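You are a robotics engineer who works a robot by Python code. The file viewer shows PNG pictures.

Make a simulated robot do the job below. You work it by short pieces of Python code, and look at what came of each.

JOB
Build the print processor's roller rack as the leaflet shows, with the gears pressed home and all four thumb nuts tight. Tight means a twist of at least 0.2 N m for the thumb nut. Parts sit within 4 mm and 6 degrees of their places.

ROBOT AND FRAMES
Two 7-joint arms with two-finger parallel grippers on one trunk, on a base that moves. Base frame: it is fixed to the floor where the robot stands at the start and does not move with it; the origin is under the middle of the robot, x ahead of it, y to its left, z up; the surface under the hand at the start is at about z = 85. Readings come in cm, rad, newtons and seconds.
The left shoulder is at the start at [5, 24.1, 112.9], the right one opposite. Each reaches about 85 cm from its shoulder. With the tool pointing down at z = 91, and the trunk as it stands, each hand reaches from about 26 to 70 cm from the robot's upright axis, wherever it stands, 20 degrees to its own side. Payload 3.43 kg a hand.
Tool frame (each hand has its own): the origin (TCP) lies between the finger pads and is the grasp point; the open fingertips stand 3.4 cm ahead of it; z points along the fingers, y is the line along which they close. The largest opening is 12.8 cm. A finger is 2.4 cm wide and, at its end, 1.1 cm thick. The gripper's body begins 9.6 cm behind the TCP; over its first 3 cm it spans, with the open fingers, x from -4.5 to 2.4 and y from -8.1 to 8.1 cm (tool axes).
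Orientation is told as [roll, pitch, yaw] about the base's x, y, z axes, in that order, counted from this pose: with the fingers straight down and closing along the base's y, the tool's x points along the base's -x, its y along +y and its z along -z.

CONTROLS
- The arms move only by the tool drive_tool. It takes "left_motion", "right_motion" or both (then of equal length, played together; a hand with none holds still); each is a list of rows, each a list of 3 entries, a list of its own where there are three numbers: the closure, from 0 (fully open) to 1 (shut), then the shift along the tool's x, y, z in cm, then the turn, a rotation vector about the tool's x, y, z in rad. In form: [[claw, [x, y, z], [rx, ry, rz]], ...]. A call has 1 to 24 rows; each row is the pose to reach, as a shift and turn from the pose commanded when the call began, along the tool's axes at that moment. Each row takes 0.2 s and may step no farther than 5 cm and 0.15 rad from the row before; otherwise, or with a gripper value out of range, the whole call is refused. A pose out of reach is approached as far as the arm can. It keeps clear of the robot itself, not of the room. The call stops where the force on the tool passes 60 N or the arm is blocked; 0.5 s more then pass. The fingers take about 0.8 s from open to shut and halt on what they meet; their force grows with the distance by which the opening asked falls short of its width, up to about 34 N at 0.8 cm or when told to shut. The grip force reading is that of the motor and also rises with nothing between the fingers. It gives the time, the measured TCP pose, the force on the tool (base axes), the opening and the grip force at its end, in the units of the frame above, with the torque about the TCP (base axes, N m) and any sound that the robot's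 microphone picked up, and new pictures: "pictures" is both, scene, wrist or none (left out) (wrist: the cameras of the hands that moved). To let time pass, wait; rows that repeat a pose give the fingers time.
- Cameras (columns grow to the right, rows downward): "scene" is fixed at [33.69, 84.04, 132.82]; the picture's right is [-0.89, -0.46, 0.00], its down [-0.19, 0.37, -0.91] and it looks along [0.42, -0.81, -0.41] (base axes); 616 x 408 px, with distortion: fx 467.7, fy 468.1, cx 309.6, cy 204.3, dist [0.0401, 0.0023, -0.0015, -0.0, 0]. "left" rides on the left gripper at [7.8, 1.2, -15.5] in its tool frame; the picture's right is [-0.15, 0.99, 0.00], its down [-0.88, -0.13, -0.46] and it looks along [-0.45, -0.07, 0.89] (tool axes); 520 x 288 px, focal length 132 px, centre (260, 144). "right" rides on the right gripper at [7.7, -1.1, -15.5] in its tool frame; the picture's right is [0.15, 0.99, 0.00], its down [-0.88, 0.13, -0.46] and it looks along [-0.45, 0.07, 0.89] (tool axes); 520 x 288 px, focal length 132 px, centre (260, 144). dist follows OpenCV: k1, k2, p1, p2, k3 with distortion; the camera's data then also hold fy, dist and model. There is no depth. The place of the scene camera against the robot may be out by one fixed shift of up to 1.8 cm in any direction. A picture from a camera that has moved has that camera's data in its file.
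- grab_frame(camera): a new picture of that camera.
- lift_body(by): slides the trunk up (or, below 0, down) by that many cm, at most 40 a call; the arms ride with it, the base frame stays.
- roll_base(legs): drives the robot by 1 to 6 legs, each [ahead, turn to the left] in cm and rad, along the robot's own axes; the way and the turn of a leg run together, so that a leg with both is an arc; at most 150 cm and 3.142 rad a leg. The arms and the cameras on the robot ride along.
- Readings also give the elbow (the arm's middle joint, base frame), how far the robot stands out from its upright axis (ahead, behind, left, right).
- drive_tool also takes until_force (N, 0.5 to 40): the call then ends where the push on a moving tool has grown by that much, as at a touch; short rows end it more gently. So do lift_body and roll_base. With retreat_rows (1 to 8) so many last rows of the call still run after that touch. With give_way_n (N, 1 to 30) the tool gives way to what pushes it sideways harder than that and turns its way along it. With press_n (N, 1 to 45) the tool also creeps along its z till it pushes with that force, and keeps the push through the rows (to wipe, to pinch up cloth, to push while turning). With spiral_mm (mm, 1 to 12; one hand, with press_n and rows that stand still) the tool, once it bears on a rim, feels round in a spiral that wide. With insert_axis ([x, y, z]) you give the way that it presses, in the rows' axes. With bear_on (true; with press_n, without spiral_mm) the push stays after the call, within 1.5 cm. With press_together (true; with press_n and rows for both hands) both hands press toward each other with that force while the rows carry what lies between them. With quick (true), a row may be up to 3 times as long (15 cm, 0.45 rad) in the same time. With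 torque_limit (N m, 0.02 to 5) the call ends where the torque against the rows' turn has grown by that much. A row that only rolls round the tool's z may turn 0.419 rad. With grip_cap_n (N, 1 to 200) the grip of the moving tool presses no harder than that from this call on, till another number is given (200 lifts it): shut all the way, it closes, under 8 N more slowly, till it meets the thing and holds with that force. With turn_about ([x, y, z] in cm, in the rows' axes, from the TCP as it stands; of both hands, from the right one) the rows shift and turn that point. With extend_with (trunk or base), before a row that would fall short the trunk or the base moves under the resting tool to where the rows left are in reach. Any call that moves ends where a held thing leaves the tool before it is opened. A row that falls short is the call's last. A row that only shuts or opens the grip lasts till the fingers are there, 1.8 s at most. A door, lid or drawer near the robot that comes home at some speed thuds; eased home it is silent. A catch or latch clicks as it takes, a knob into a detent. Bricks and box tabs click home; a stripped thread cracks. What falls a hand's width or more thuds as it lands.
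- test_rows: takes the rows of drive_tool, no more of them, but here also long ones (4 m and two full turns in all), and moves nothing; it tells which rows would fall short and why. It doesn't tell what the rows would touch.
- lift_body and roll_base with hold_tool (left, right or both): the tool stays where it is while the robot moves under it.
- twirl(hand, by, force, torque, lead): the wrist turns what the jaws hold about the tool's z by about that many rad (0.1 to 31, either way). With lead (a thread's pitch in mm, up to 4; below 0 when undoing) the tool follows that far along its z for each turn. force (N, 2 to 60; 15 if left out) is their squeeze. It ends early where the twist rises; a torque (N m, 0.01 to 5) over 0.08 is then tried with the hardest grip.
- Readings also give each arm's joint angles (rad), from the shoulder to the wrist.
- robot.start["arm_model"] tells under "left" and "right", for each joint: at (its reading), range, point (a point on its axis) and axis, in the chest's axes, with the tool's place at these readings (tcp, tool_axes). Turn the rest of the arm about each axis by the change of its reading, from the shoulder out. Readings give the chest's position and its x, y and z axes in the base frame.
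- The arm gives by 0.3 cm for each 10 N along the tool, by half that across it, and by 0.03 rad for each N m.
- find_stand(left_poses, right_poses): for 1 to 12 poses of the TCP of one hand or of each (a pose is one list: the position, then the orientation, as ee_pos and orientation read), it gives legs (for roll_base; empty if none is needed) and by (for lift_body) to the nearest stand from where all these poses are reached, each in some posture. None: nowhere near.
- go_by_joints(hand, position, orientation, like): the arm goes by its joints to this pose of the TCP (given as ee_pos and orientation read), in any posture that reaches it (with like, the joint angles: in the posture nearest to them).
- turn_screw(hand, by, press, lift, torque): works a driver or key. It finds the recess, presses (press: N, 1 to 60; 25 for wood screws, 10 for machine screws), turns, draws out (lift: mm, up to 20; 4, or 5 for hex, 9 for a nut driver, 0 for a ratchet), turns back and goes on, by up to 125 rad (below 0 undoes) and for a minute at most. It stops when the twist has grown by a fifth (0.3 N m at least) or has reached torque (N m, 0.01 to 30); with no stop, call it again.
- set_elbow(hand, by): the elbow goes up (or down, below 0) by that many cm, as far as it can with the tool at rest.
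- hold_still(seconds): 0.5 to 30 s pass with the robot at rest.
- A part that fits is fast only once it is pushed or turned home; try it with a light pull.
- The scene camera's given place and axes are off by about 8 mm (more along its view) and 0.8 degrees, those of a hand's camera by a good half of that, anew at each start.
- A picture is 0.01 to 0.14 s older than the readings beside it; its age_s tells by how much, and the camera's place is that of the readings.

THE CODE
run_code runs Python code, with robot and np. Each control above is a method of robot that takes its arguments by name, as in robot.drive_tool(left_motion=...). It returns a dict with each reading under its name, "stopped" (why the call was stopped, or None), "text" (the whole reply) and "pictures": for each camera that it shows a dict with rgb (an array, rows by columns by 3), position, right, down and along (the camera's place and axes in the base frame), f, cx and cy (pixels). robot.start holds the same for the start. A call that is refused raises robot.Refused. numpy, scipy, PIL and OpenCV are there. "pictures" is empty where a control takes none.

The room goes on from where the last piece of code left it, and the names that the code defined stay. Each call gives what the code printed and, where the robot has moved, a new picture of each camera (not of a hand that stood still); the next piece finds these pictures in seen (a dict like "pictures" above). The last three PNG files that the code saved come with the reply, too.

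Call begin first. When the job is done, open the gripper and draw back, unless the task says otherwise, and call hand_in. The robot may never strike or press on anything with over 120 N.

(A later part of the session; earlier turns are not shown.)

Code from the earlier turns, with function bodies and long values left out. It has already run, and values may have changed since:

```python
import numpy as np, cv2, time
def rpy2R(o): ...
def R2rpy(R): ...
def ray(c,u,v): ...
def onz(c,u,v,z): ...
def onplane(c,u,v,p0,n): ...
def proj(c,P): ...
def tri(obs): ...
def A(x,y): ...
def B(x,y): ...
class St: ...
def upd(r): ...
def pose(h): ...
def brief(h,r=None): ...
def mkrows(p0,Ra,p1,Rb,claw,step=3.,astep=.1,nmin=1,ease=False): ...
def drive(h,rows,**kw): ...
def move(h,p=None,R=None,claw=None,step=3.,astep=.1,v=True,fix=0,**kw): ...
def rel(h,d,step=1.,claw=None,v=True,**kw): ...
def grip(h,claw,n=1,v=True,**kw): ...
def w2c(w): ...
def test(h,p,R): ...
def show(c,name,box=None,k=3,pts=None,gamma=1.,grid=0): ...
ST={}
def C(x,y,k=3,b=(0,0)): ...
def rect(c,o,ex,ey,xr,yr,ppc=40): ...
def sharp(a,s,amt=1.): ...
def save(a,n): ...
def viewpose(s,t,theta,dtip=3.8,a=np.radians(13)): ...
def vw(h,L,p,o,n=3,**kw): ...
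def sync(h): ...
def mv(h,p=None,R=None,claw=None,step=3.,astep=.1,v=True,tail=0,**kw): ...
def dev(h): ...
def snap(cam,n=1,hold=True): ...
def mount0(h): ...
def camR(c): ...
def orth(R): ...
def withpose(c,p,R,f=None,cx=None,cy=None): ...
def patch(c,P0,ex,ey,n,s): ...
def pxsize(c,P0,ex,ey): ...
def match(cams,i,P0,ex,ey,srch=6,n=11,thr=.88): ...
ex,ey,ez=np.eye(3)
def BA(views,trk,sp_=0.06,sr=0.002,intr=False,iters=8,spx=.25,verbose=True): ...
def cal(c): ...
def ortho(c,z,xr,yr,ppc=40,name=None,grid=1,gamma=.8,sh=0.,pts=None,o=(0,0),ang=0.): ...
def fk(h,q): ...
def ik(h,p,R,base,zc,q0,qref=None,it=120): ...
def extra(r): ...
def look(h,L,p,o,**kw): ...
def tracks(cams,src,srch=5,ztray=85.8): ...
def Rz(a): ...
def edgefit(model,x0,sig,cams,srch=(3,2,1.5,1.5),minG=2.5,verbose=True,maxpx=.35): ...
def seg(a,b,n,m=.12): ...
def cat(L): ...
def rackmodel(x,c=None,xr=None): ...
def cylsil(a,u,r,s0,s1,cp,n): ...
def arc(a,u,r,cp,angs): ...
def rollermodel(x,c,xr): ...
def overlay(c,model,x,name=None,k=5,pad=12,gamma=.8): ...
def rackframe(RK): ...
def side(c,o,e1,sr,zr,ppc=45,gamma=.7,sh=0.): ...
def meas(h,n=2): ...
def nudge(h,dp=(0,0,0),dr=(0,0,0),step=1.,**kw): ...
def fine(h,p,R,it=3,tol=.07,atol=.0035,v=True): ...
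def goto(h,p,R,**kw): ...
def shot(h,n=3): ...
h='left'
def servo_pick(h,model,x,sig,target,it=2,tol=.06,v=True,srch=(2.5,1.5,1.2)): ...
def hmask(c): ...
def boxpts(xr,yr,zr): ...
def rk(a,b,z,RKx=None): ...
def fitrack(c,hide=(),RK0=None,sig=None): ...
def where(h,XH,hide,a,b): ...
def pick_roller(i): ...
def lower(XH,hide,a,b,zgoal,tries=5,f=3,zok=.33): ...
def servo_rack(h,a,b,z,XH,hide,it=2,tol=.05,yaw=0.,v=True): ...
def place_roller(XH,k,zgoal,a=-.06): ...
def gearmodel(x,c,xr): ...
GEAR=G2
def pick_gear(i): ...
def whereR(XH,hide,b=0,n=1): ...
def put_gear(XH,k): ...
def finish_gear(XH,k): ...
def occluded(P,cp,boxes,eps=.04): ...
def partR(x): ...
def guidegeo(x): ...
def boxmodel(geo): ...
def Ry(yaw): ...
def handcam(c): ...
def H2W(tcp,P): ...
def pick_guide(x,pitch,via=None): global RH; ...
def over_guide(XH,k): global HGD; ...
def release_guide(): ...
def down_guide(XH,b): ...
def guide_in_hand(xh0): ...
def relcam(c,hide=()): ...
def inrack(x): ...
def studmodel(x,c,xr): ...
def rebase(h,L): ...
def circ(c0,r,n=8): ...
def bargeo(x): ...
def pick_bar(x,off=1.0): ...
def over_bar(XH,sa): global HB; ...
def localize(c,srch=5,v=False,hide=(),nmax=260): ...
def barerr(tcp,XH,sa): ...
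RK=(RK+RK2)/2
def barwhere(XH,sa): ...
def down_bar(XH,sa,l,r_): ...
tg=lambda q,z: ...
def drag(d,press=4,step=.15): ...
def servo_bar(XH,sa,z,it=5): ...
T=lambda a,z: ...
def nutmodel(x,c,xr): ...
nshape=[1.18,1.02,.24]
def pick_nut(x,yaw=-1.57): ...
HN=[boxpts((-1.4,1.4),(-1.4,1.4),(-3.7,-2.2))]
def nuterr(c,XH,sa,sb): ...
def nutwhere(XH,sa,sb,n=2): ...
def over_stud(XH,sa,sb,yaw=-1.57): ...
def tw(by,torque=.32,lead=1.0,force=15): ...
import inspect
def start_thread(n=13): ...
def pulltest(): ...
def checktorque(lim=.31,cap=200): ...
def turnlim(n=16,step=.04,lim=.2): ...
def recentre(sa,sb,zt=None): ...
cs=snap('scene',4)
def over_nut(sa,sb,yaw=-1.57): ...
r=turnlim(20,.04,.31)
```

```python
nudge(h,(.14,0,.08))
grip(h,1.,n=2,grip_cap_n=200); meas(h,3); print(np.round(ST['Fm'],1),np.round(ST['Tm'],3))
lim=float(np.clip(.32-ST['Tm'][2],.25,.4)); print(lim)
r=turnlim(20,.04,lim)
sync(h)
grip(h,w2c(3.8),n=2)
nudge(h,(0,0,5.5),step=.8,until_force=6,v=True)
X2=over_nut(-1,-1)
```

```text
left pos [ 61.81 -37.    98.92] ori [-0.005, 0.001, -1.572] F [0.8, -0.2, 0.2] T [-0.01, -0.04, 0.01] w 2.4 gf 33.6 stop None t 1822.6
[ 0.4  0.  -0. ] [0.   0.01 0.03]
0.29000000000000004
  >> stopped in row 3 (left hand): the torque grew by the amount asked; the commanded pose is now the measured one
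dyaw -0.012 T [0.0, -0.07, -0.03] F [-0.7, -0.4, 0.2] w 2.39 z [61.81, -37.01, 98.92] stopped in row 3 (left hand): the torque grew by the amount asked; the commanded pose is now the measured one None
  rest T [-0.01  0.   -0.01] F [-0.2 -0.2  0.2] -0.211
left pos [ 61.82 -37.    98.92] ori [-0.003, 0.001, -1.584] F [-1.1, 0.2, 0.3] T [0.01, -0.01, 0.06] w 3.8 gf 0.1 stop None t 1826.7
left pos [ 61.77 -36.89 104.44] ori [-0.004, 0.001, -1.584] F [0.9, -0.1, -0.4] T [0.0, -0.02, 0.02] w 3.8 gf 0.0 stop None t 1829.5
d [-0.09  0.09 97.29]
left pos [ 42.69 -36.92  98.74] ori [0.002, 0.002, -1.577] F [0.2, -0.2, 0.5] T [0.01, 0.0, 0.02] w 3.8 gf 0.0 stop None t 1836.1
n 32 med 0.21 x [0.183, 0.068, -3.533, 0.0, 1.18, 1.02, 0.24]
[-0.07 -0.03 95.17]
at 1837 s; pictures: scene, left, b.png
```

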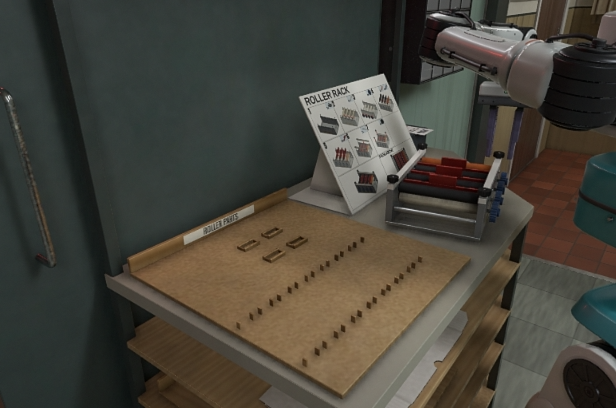

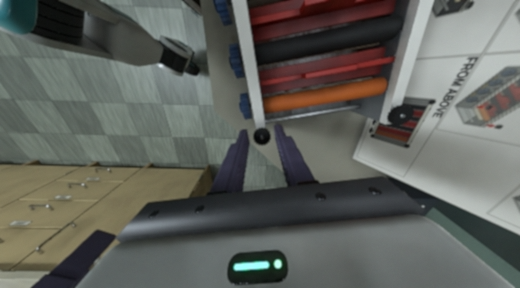

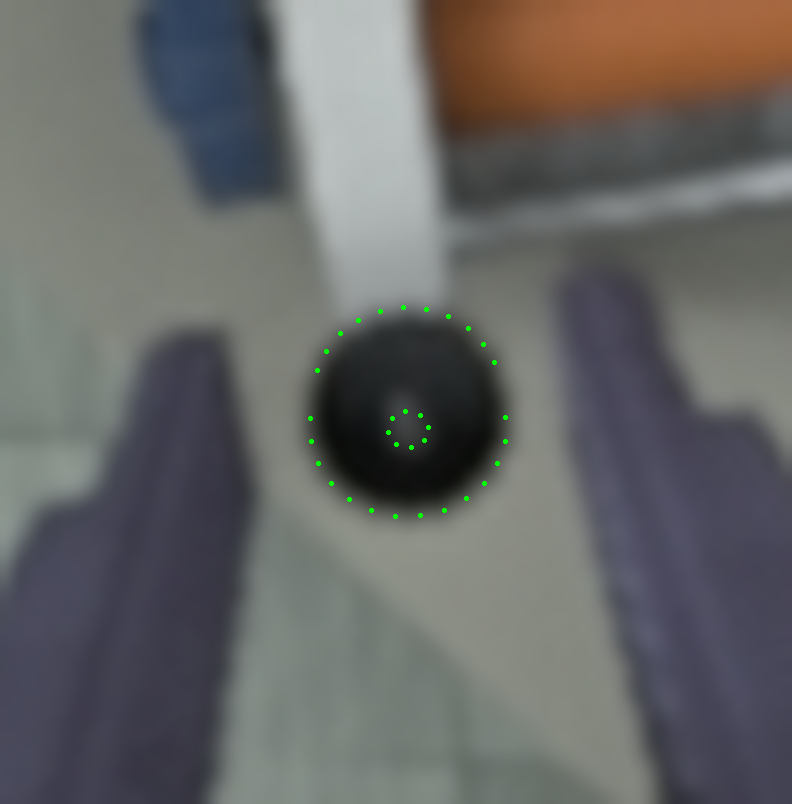

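```python
nudge(h,(.05,-.16,.08))
grip(h,1.,n=2,grip_cap_n=200); meas(h,3); print(np.round(ST['Fm'],1),np.round(ST['Tm'],3))
lim=float(np.clip(.32-ST['Tm'][2],.25,.4)); print(lim)
r=turnlim(20,.04,lim)
sync(h)
grip(h,w2c(3.8),n=2)
nudge(h,(0,0,6.5),step=.8,until_force=6,v=True)
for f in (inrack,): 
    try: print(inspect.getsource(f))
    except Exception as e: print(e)
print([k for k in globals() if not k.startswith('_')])
```

```text
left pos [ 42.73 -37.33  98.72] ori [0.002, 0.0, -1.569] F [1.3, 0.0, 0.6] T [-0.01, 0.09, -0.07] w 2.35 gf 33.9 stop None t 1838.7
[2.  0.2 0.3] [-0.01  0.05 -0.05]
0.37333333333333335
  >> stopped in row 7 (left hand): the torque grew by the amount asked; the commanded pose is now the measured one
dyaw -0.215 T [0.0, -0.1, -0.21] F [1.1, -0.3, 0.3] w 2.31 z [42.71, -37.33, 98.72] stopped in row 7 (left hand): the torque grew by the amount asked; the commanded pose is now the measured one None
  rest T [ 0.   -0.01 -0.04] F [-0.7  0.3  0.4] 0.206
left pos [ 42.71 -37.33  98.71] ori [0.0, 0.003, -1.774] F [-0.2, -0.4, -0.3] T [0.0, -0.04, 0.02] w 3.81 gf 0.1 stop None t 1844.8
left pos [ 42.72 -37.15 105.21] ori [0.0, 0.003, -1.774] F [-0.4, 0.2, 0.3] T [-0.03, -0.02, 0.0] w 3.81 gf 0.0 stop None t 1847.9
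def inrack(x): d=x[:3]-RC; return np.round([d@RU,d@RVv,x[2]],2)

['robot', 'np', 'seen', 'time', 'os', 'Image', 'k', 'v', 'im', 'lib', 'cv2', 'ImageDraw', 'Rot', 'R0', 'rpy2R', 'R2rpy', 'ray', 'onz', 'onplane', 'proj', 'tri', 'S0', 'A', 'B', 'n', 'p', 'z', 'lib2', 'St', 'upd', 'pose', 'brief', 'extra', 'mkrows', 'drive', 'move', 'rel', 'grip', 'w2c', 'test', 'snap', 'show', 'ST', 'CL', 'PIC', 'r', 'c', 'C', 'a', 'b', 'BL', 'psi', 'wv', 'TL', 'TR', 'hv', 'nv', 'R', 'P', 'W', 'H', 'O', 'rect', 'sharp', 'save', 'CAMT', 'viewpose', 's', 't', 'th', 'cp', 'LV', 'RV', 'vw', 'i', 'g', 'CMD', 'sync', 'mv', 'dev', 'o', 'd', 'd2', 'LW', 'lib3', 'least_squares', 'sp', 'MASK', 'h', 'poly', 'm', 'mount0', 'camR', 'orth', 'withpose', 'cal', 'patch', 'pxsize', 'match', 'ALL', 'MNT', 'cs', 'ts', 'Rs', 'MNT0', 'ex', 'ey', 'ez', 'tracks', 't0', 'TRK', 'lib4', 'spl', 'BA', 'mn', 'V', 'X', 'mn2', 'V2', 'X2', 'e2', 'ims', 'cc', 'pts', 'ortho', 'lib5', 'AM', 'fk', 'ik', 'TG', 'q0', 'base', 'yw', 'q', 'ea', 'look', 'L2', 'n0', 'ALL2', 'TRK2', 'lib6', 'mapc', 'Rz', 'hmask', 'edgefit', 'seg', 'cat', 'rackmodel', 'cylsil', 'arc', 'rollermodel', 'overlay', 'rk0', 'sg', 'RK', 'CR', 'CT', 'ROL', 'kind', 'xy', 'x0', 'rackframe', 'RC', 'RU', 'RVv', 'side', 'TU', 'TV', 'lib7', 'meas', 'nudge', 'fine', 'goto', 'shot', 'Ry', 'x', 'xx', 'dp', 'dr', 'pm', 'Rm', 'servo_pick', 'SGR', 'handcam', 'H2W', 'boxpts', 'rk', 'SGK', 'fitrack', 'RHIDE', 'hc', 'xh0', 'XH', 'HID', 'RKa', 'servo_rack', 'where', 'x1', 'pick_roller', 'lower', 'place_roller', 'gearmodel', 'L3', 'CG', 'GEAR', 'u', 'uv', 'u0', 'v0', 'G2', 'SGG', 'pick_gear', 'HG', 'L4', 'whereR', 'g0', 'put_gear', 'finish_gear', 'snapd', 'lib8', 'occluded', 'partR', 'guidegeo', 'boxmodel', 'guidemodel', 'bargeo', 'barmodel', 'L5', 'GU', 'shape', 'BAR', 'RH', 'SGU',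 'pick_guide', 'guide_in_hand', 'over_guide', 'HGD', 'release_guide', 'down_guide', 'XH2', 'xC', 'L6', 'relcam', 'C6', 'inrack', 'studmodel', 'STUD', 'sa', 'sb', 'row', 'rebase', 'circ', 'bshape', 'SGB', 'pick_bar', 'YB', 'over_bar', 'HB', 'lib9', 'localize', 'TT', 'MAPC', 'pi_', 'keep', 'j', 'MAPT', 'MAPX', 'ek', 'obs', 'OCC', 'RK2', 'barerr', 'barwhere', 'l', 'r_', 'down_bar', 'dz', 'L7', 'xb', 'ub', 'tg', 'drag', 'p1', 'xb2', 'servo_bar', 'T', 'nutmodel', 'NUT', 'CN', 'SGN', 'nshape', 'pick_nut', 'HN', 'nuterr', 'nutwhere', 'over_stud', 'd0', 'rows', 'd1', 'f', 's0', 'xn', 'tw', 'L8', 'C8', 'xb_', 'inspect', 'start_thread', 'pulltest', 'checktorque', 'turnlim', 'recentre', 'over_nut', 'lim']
at 1848 s; pictures: scene, left
```

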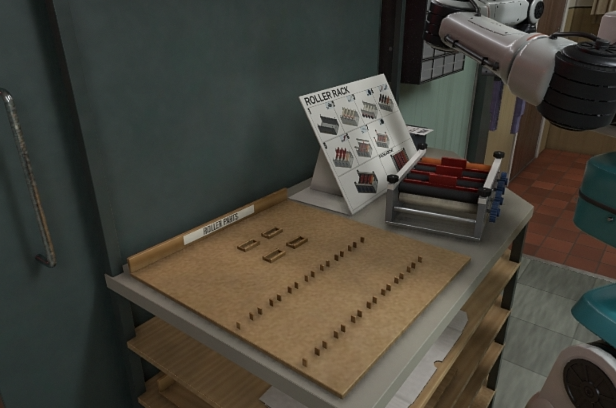

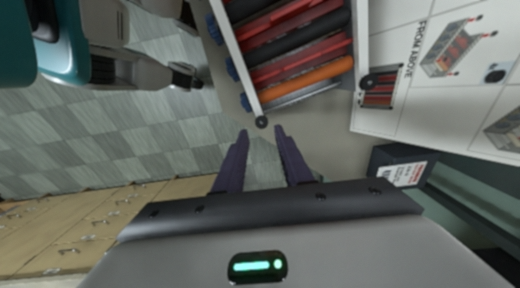

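```python
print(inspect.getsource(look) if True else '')
goto(h,rk(0,-14,106),Ry(-1.57),claw=0.)
c1=shot(h); show(c1,'a.png',(120,0,400,170),4)
goto(h,rk(0,2,108),Ry(-1.57))
c2=shot(h); show(c2,'b.png',(0,0,520,288),2)
```

```text
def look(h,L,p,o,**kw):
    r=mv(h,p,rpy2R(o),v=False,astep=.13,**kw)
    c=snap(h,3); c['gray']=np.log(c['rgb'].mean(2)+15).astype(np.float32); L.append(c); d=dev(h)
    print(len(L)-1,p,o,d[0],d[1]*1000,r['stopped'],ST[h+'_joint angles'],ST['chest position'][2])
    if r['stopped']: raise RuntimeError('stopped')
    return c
at 1853 s; pictures: scene, left, a.png, b.png
```

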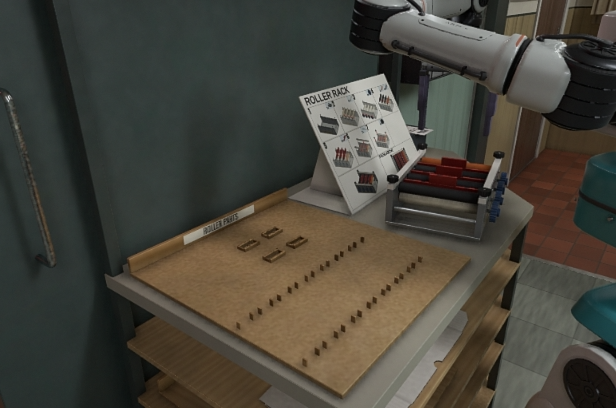

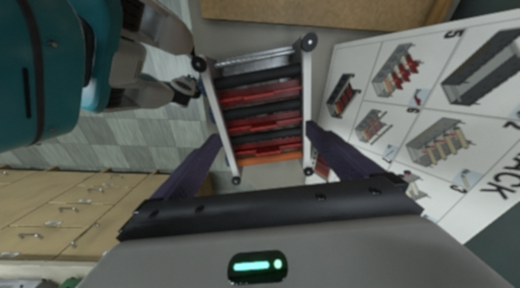

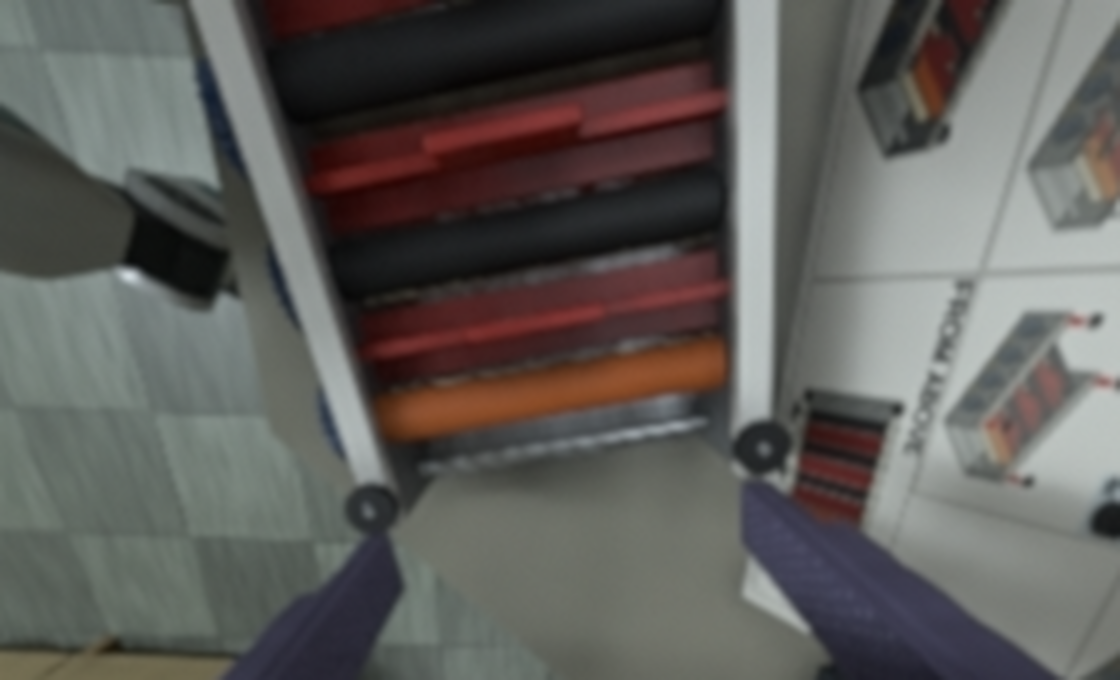

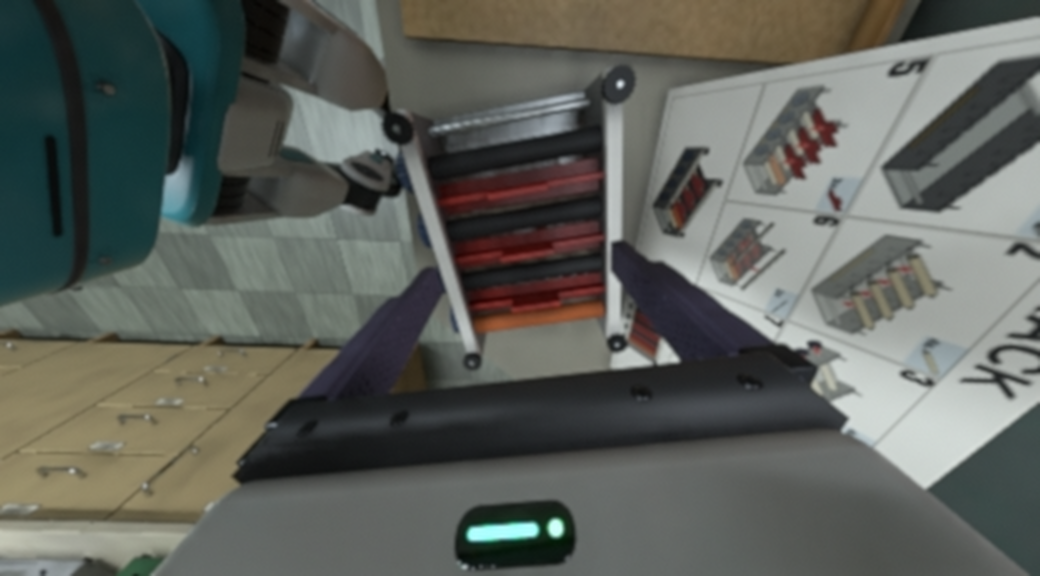

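```python
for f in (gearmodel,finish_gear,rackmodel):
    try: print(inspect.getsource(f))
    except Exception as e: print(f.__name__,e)
print(GEAR); print(RK)
L9=[]
for p,o in (([36,-23,106],[0,0,0]),):
    print(test(h,np.array(p),rpy2R(o))['text'])
c=snap('right',4); show(c,'a.png',(330,80,510,200),6)
```

```text
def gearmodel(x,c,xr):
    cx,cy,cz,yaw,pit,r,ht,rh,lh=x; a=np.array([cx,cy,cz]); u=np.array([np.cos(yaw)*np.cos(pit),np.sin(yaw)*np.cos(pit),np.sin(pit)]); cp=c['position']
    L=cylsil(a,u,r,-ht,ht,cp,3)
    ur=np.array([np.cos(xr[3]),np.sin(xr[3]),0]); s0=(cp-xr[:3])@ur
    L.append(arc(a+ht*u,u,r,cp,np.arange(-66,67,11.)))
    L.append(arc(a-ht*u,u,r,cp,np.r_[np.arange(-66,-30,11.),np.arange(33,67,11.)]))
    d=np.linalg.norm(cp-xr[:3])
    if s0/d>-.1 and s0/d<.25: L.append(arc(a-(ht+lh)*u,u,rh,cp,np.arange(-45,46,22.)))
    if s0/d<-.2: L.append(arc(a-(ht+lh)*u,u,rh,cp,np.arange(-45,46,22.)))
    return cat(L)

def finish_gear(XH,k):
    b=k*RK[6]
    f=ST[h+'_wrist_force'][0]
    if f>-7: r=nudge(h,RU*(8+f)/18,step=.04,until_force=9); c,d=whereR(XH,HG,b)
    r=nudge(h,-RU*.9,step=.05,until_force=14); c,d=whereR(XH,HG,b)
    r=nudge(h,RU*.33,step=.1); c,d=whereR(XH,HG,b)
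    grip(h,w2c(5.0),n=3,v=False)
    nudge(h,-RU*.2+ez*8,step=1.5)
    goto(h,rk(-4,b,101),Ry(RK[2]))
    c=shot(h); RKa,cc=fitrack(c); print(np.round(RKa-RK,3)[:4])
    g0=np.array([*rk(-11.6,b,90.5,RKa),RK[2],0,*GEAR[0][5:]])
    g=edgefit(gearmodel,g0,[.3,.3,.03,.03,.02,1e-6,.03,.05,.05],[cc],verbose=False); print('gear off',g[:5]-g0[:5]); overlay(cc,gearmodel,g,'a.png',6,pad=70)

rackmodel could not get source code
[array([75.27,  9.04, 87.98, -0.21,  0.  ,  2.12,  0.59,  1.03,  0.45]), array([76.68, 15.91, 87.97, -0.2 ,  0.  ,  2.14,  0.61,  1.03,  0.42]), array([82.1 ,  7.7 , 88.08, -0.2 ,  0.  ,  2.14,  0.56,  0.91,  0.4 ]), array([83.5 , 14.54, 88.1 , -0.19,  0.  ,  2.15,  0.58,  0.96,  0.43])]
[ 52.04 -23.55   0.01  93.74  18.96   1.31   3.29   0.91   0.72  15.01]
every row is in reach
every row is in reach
at 1854 s; pictures: scene, a.png
```

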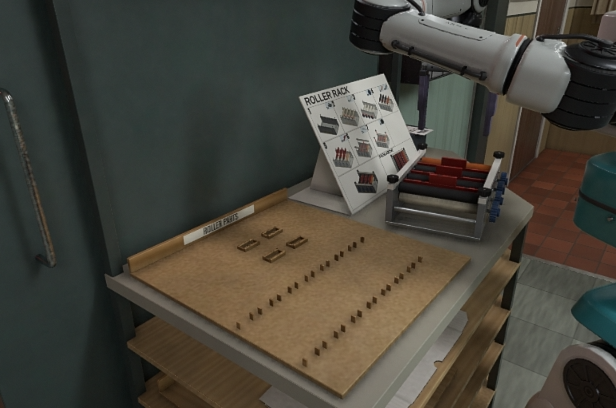

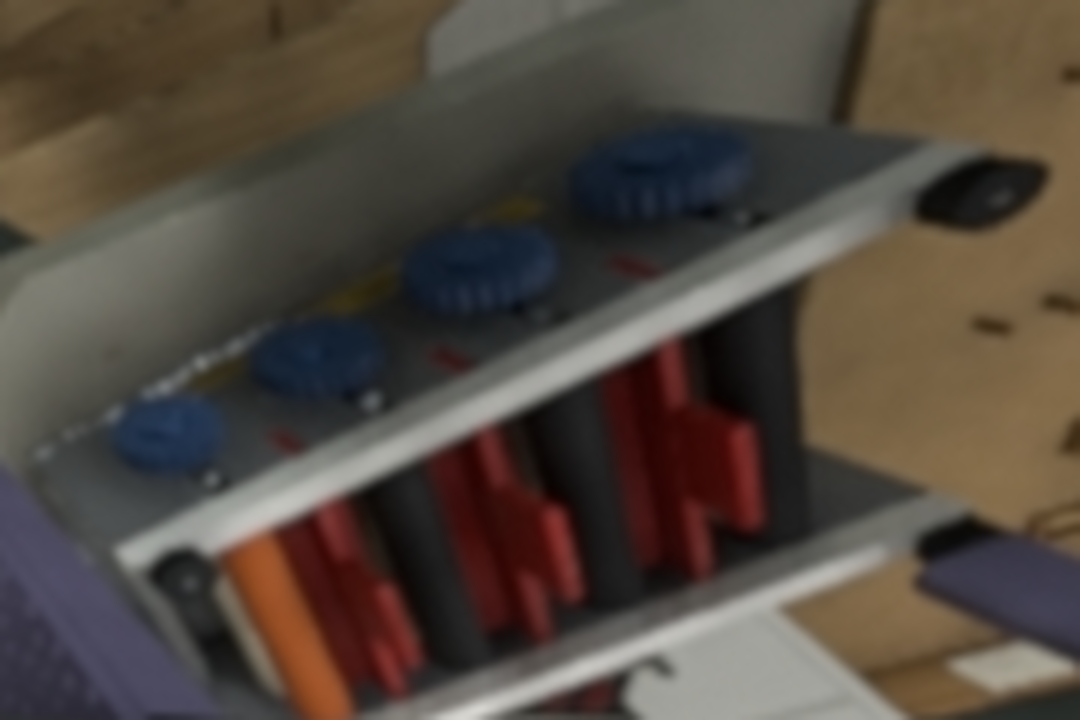

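```python
CS=[]
for b in (0,-8,-15):
    goto(h,rk(-9,b,104.5),Ry(-1.57))
    c=shot(h); localize(c,hide=HN); CS.append(c)
import copy
out=[]
for k in (-3,-1,1,3):
    b=k*RK[6]
    g0=np.array([*rk(-11.6,b,90.5),RK[2],0,*GEAR[0][5:]])
    cams=[cal(c) for c in CS]
    try:
        g=edgefit(gearmodel,g0,[.3,.3,.03,.03,.02,1e-6,.03,.05,.05],cams,verbose=False); print(k,'gear off',np.round(g[:5]-g0[:5],3))
    except Exception as e: print(k,e)
    out.append(g)
show(CS[1],'a.png',(180,0,400,150),5)
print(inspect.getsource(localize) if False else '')
```

```text
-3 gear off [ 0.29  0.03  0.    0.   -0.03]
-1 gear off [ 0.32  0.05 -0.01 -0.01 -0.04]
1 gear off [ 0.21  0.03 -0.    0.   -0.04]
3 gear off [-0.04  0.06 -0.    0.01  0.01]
at 1860 s; pictures: scene, left, a.png
```

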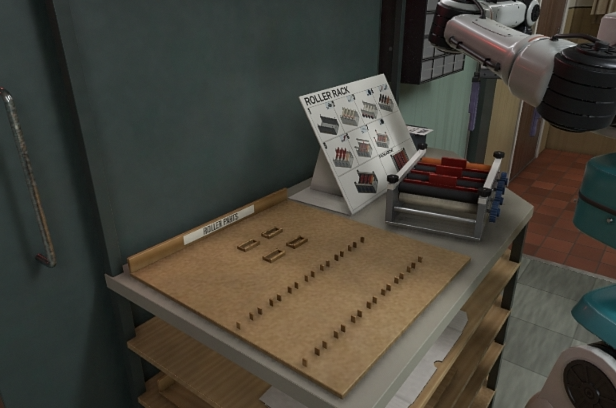

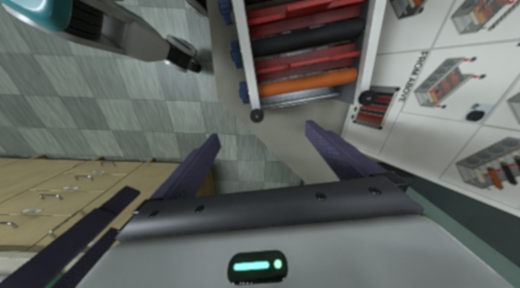

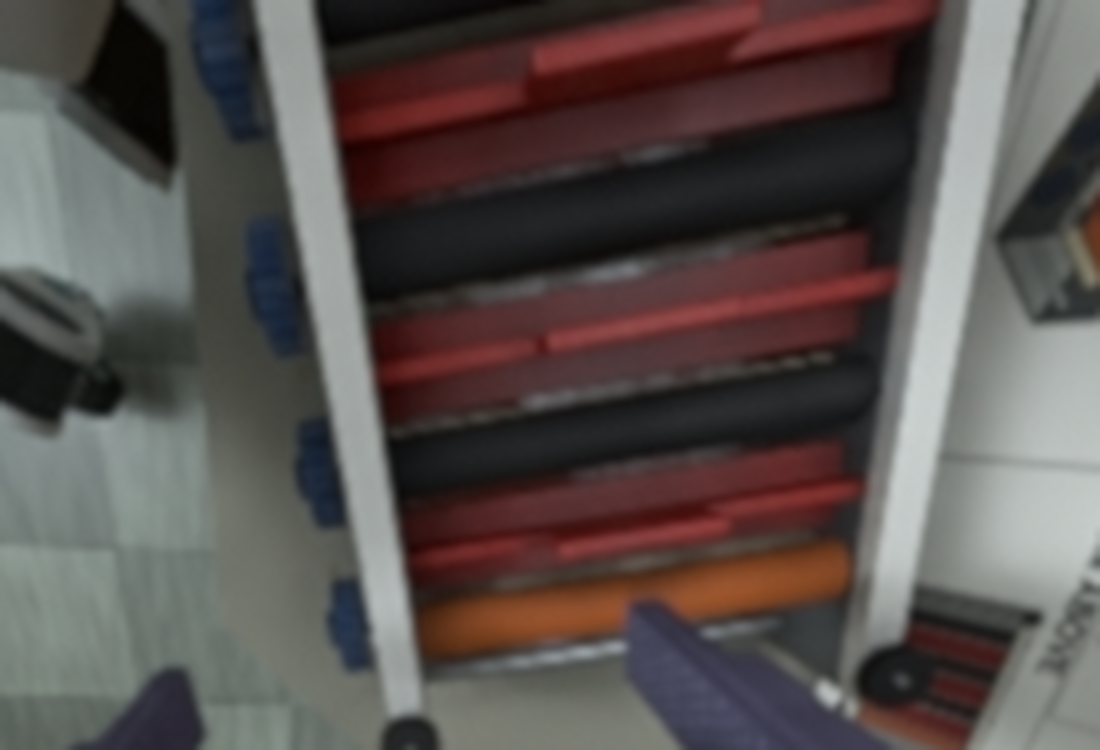

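```python
CS=[]
goto(h,rk(-9,-15,104.5),Ry(-1.57),claw=w2c(3.8))
for b in (-15,-9,-3,3):
    goto(h,rk(-13.5,b,103),Ry(-1.57))
    c=shot(h); localize(c,hide=HN); CS.append(c)
cams=[cal(c) for c in CS]
out=[]
for k in (-3,-1,1,3):
    b=k*RK[6]
    g0=np.array([*rk(-11.5,b,90.5),RK[2],0,*GEAR[0][5:]])
    g=edgefit(gearmodel,g0,[.3,.3,.03,.03,.02,1e-6,.03,.05,.05],cams,verbose=False); print(k,'gear',inrack(g),np.round(g[3:],3))
    out.append(g)
overlay(cams[3],gearmodel,out[3],'a.png',8,pad=45)
overlay(cams[2],gearmodel,out[2],'b.png',8,pad=45)
show(CS[2],'c.png',(190,0,370,140),6)
```

```text
-3 gear [-11.46  -9.89  90.49] [0.02 0.   2.12 0.56 1.02 0.45]
-1 gear [-11.39  -3.28  90.49] [0.01 0.01 2.12 0.57 1.02 0.46]
1 gear [-11.41   3.33  90.5 ] [0.01 0.   2.12 0.77 1.03 0.5 ]
3 gear [-11.41   9.92  90.51] [0.01 0.01 2.12 0.77 1.03 0.47]
at 1868 s; pictures: scene, left, a.png, b.png, c.png
```

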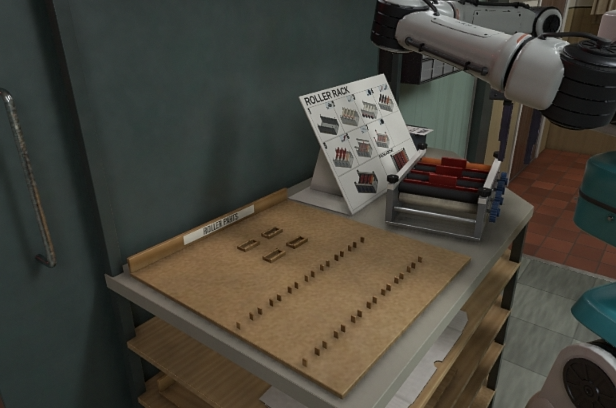

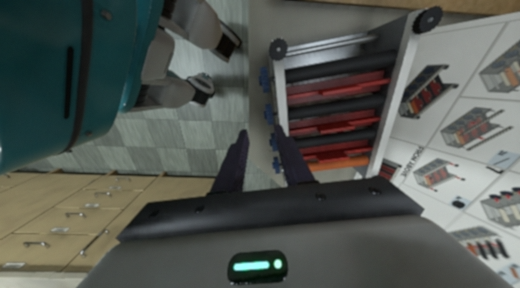

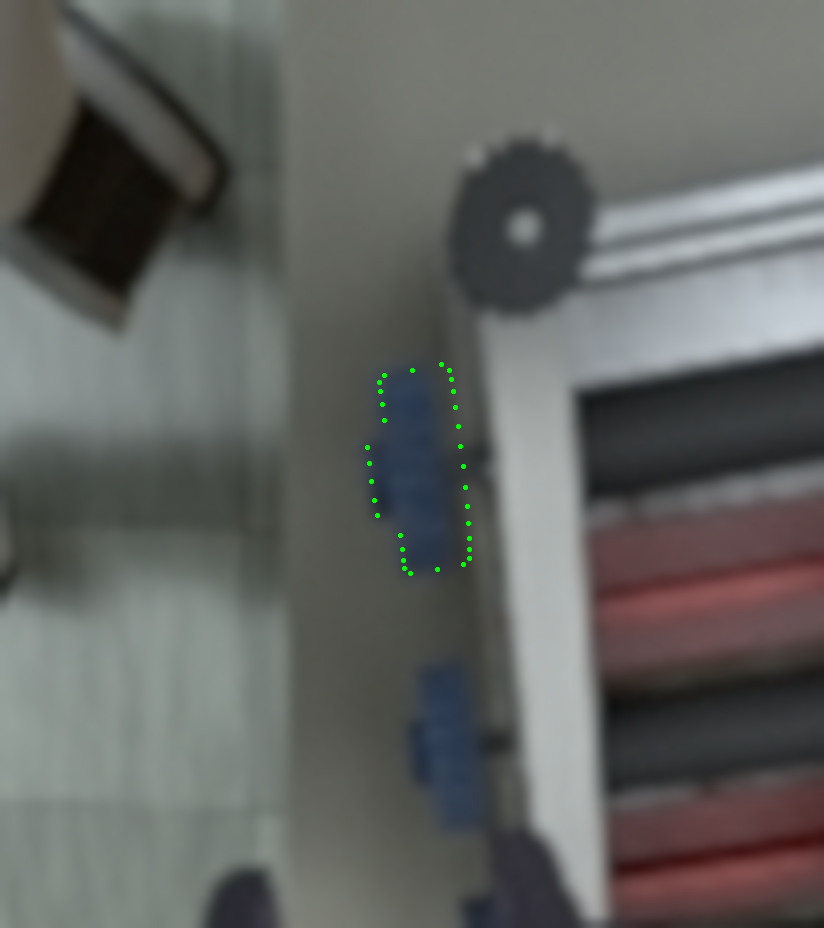

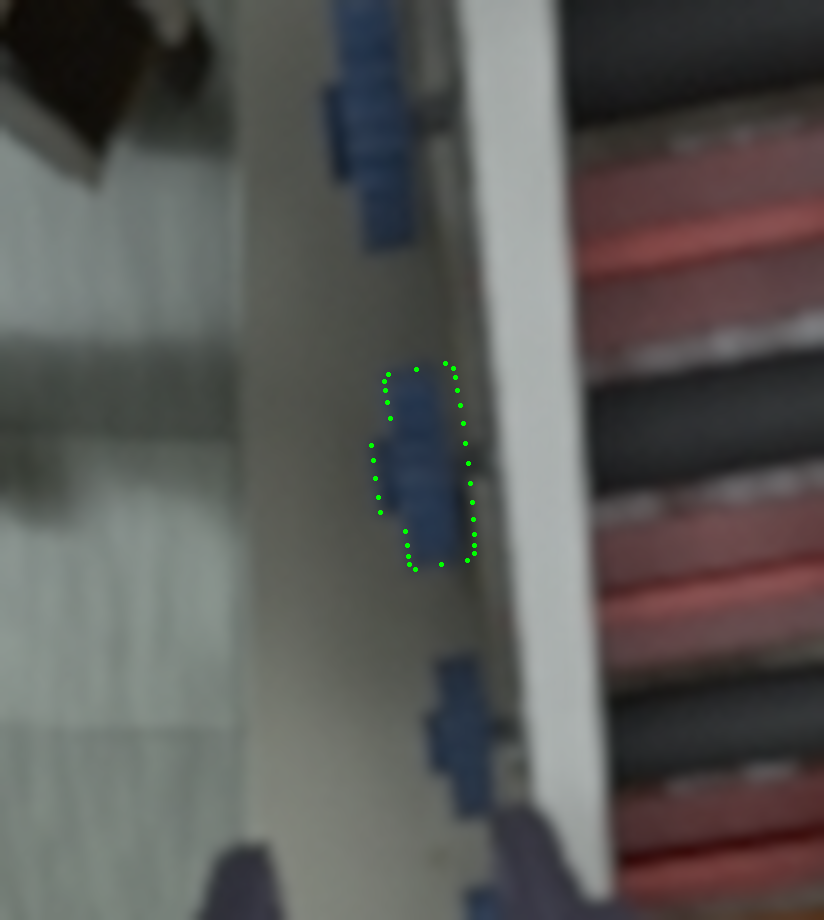

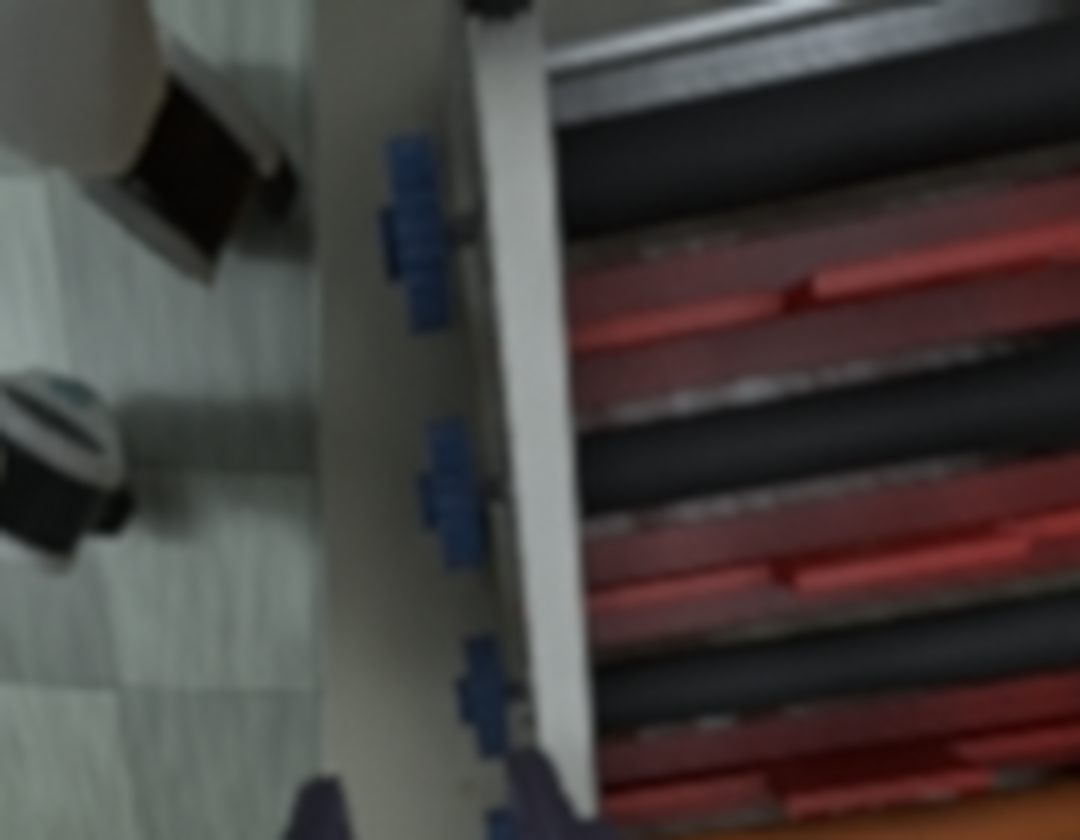

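```python
goto(h,rk(-9,6,110),Ry(-1.57))
goto(h,[58,8,112],Ry(-1.2),claw=0.)
brief(h); print(ST['right_ee_pos'],ST['right_gripper_width'])
r=upd(robot.hold_still(seconds=2))
cs=snap('scene',4); show(cs,'a.png',(0,0,616,408),2); show(cs,'b.png',(370,120,520,250),6)
```

```text
left pos [ 57.86   8.21 112.07] ori [0.002, -0.002, -1.205] F [0.4, -1.0, 0.9] T [-0.01, 0.01, -0.04] w 12.78 gf 0.1 stop None t 1873.1
[16.28, -49.28, 106.87] 12.82
at 1875 s; pictures: scene, left, a.png, b.png
```

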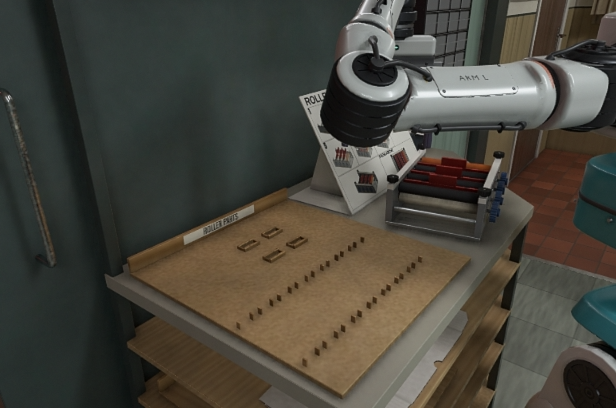

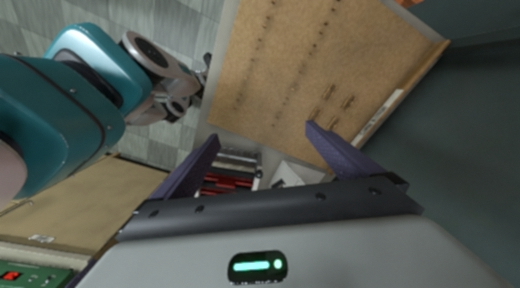

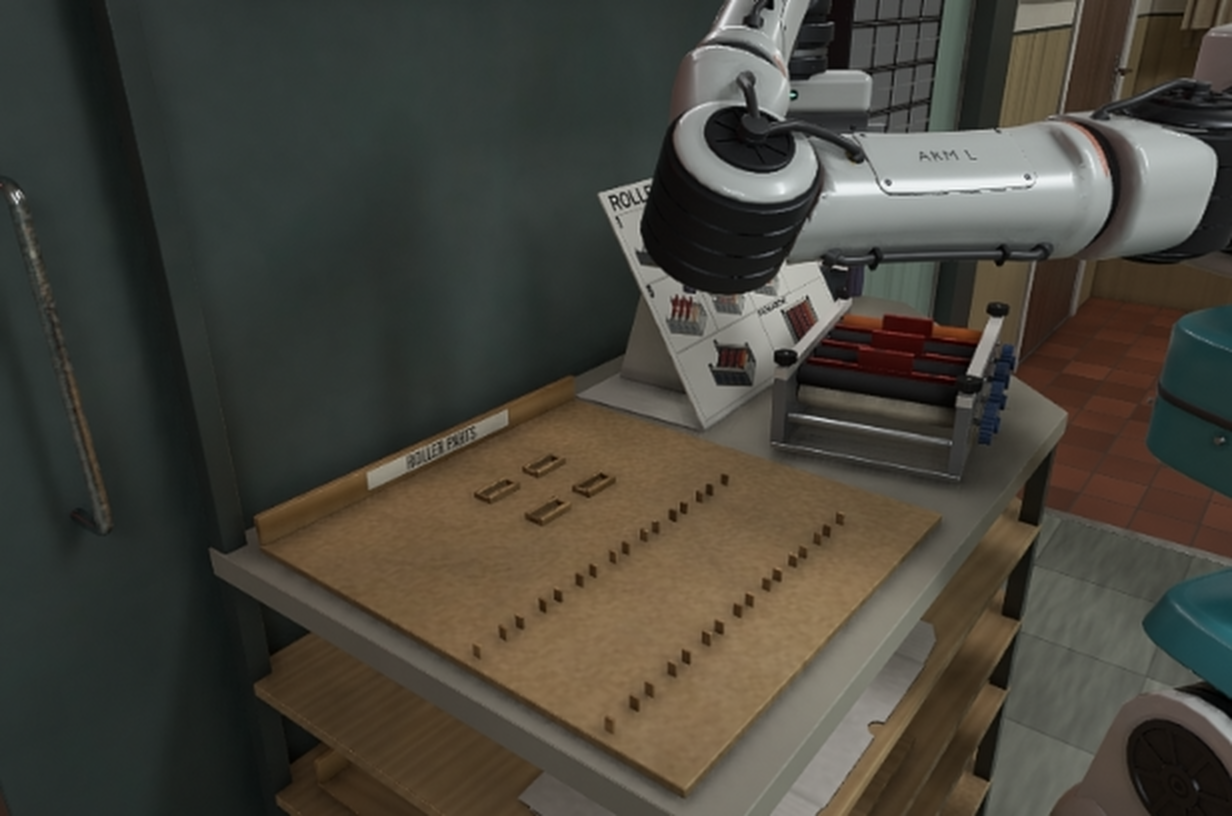

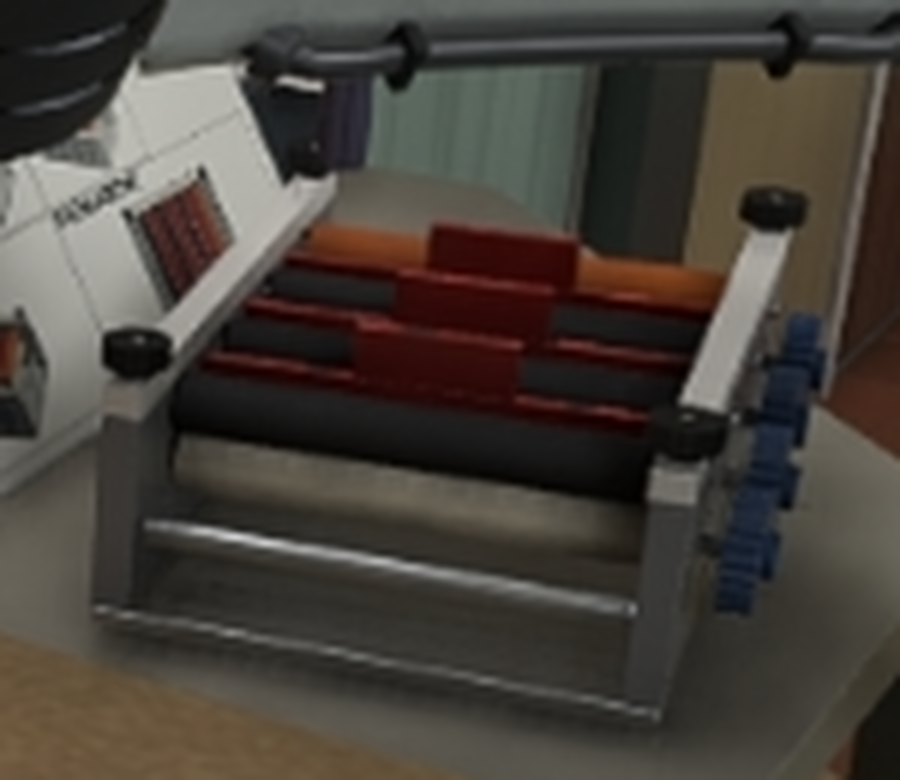

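Request:
hand_in()

```text
Handed in.
```

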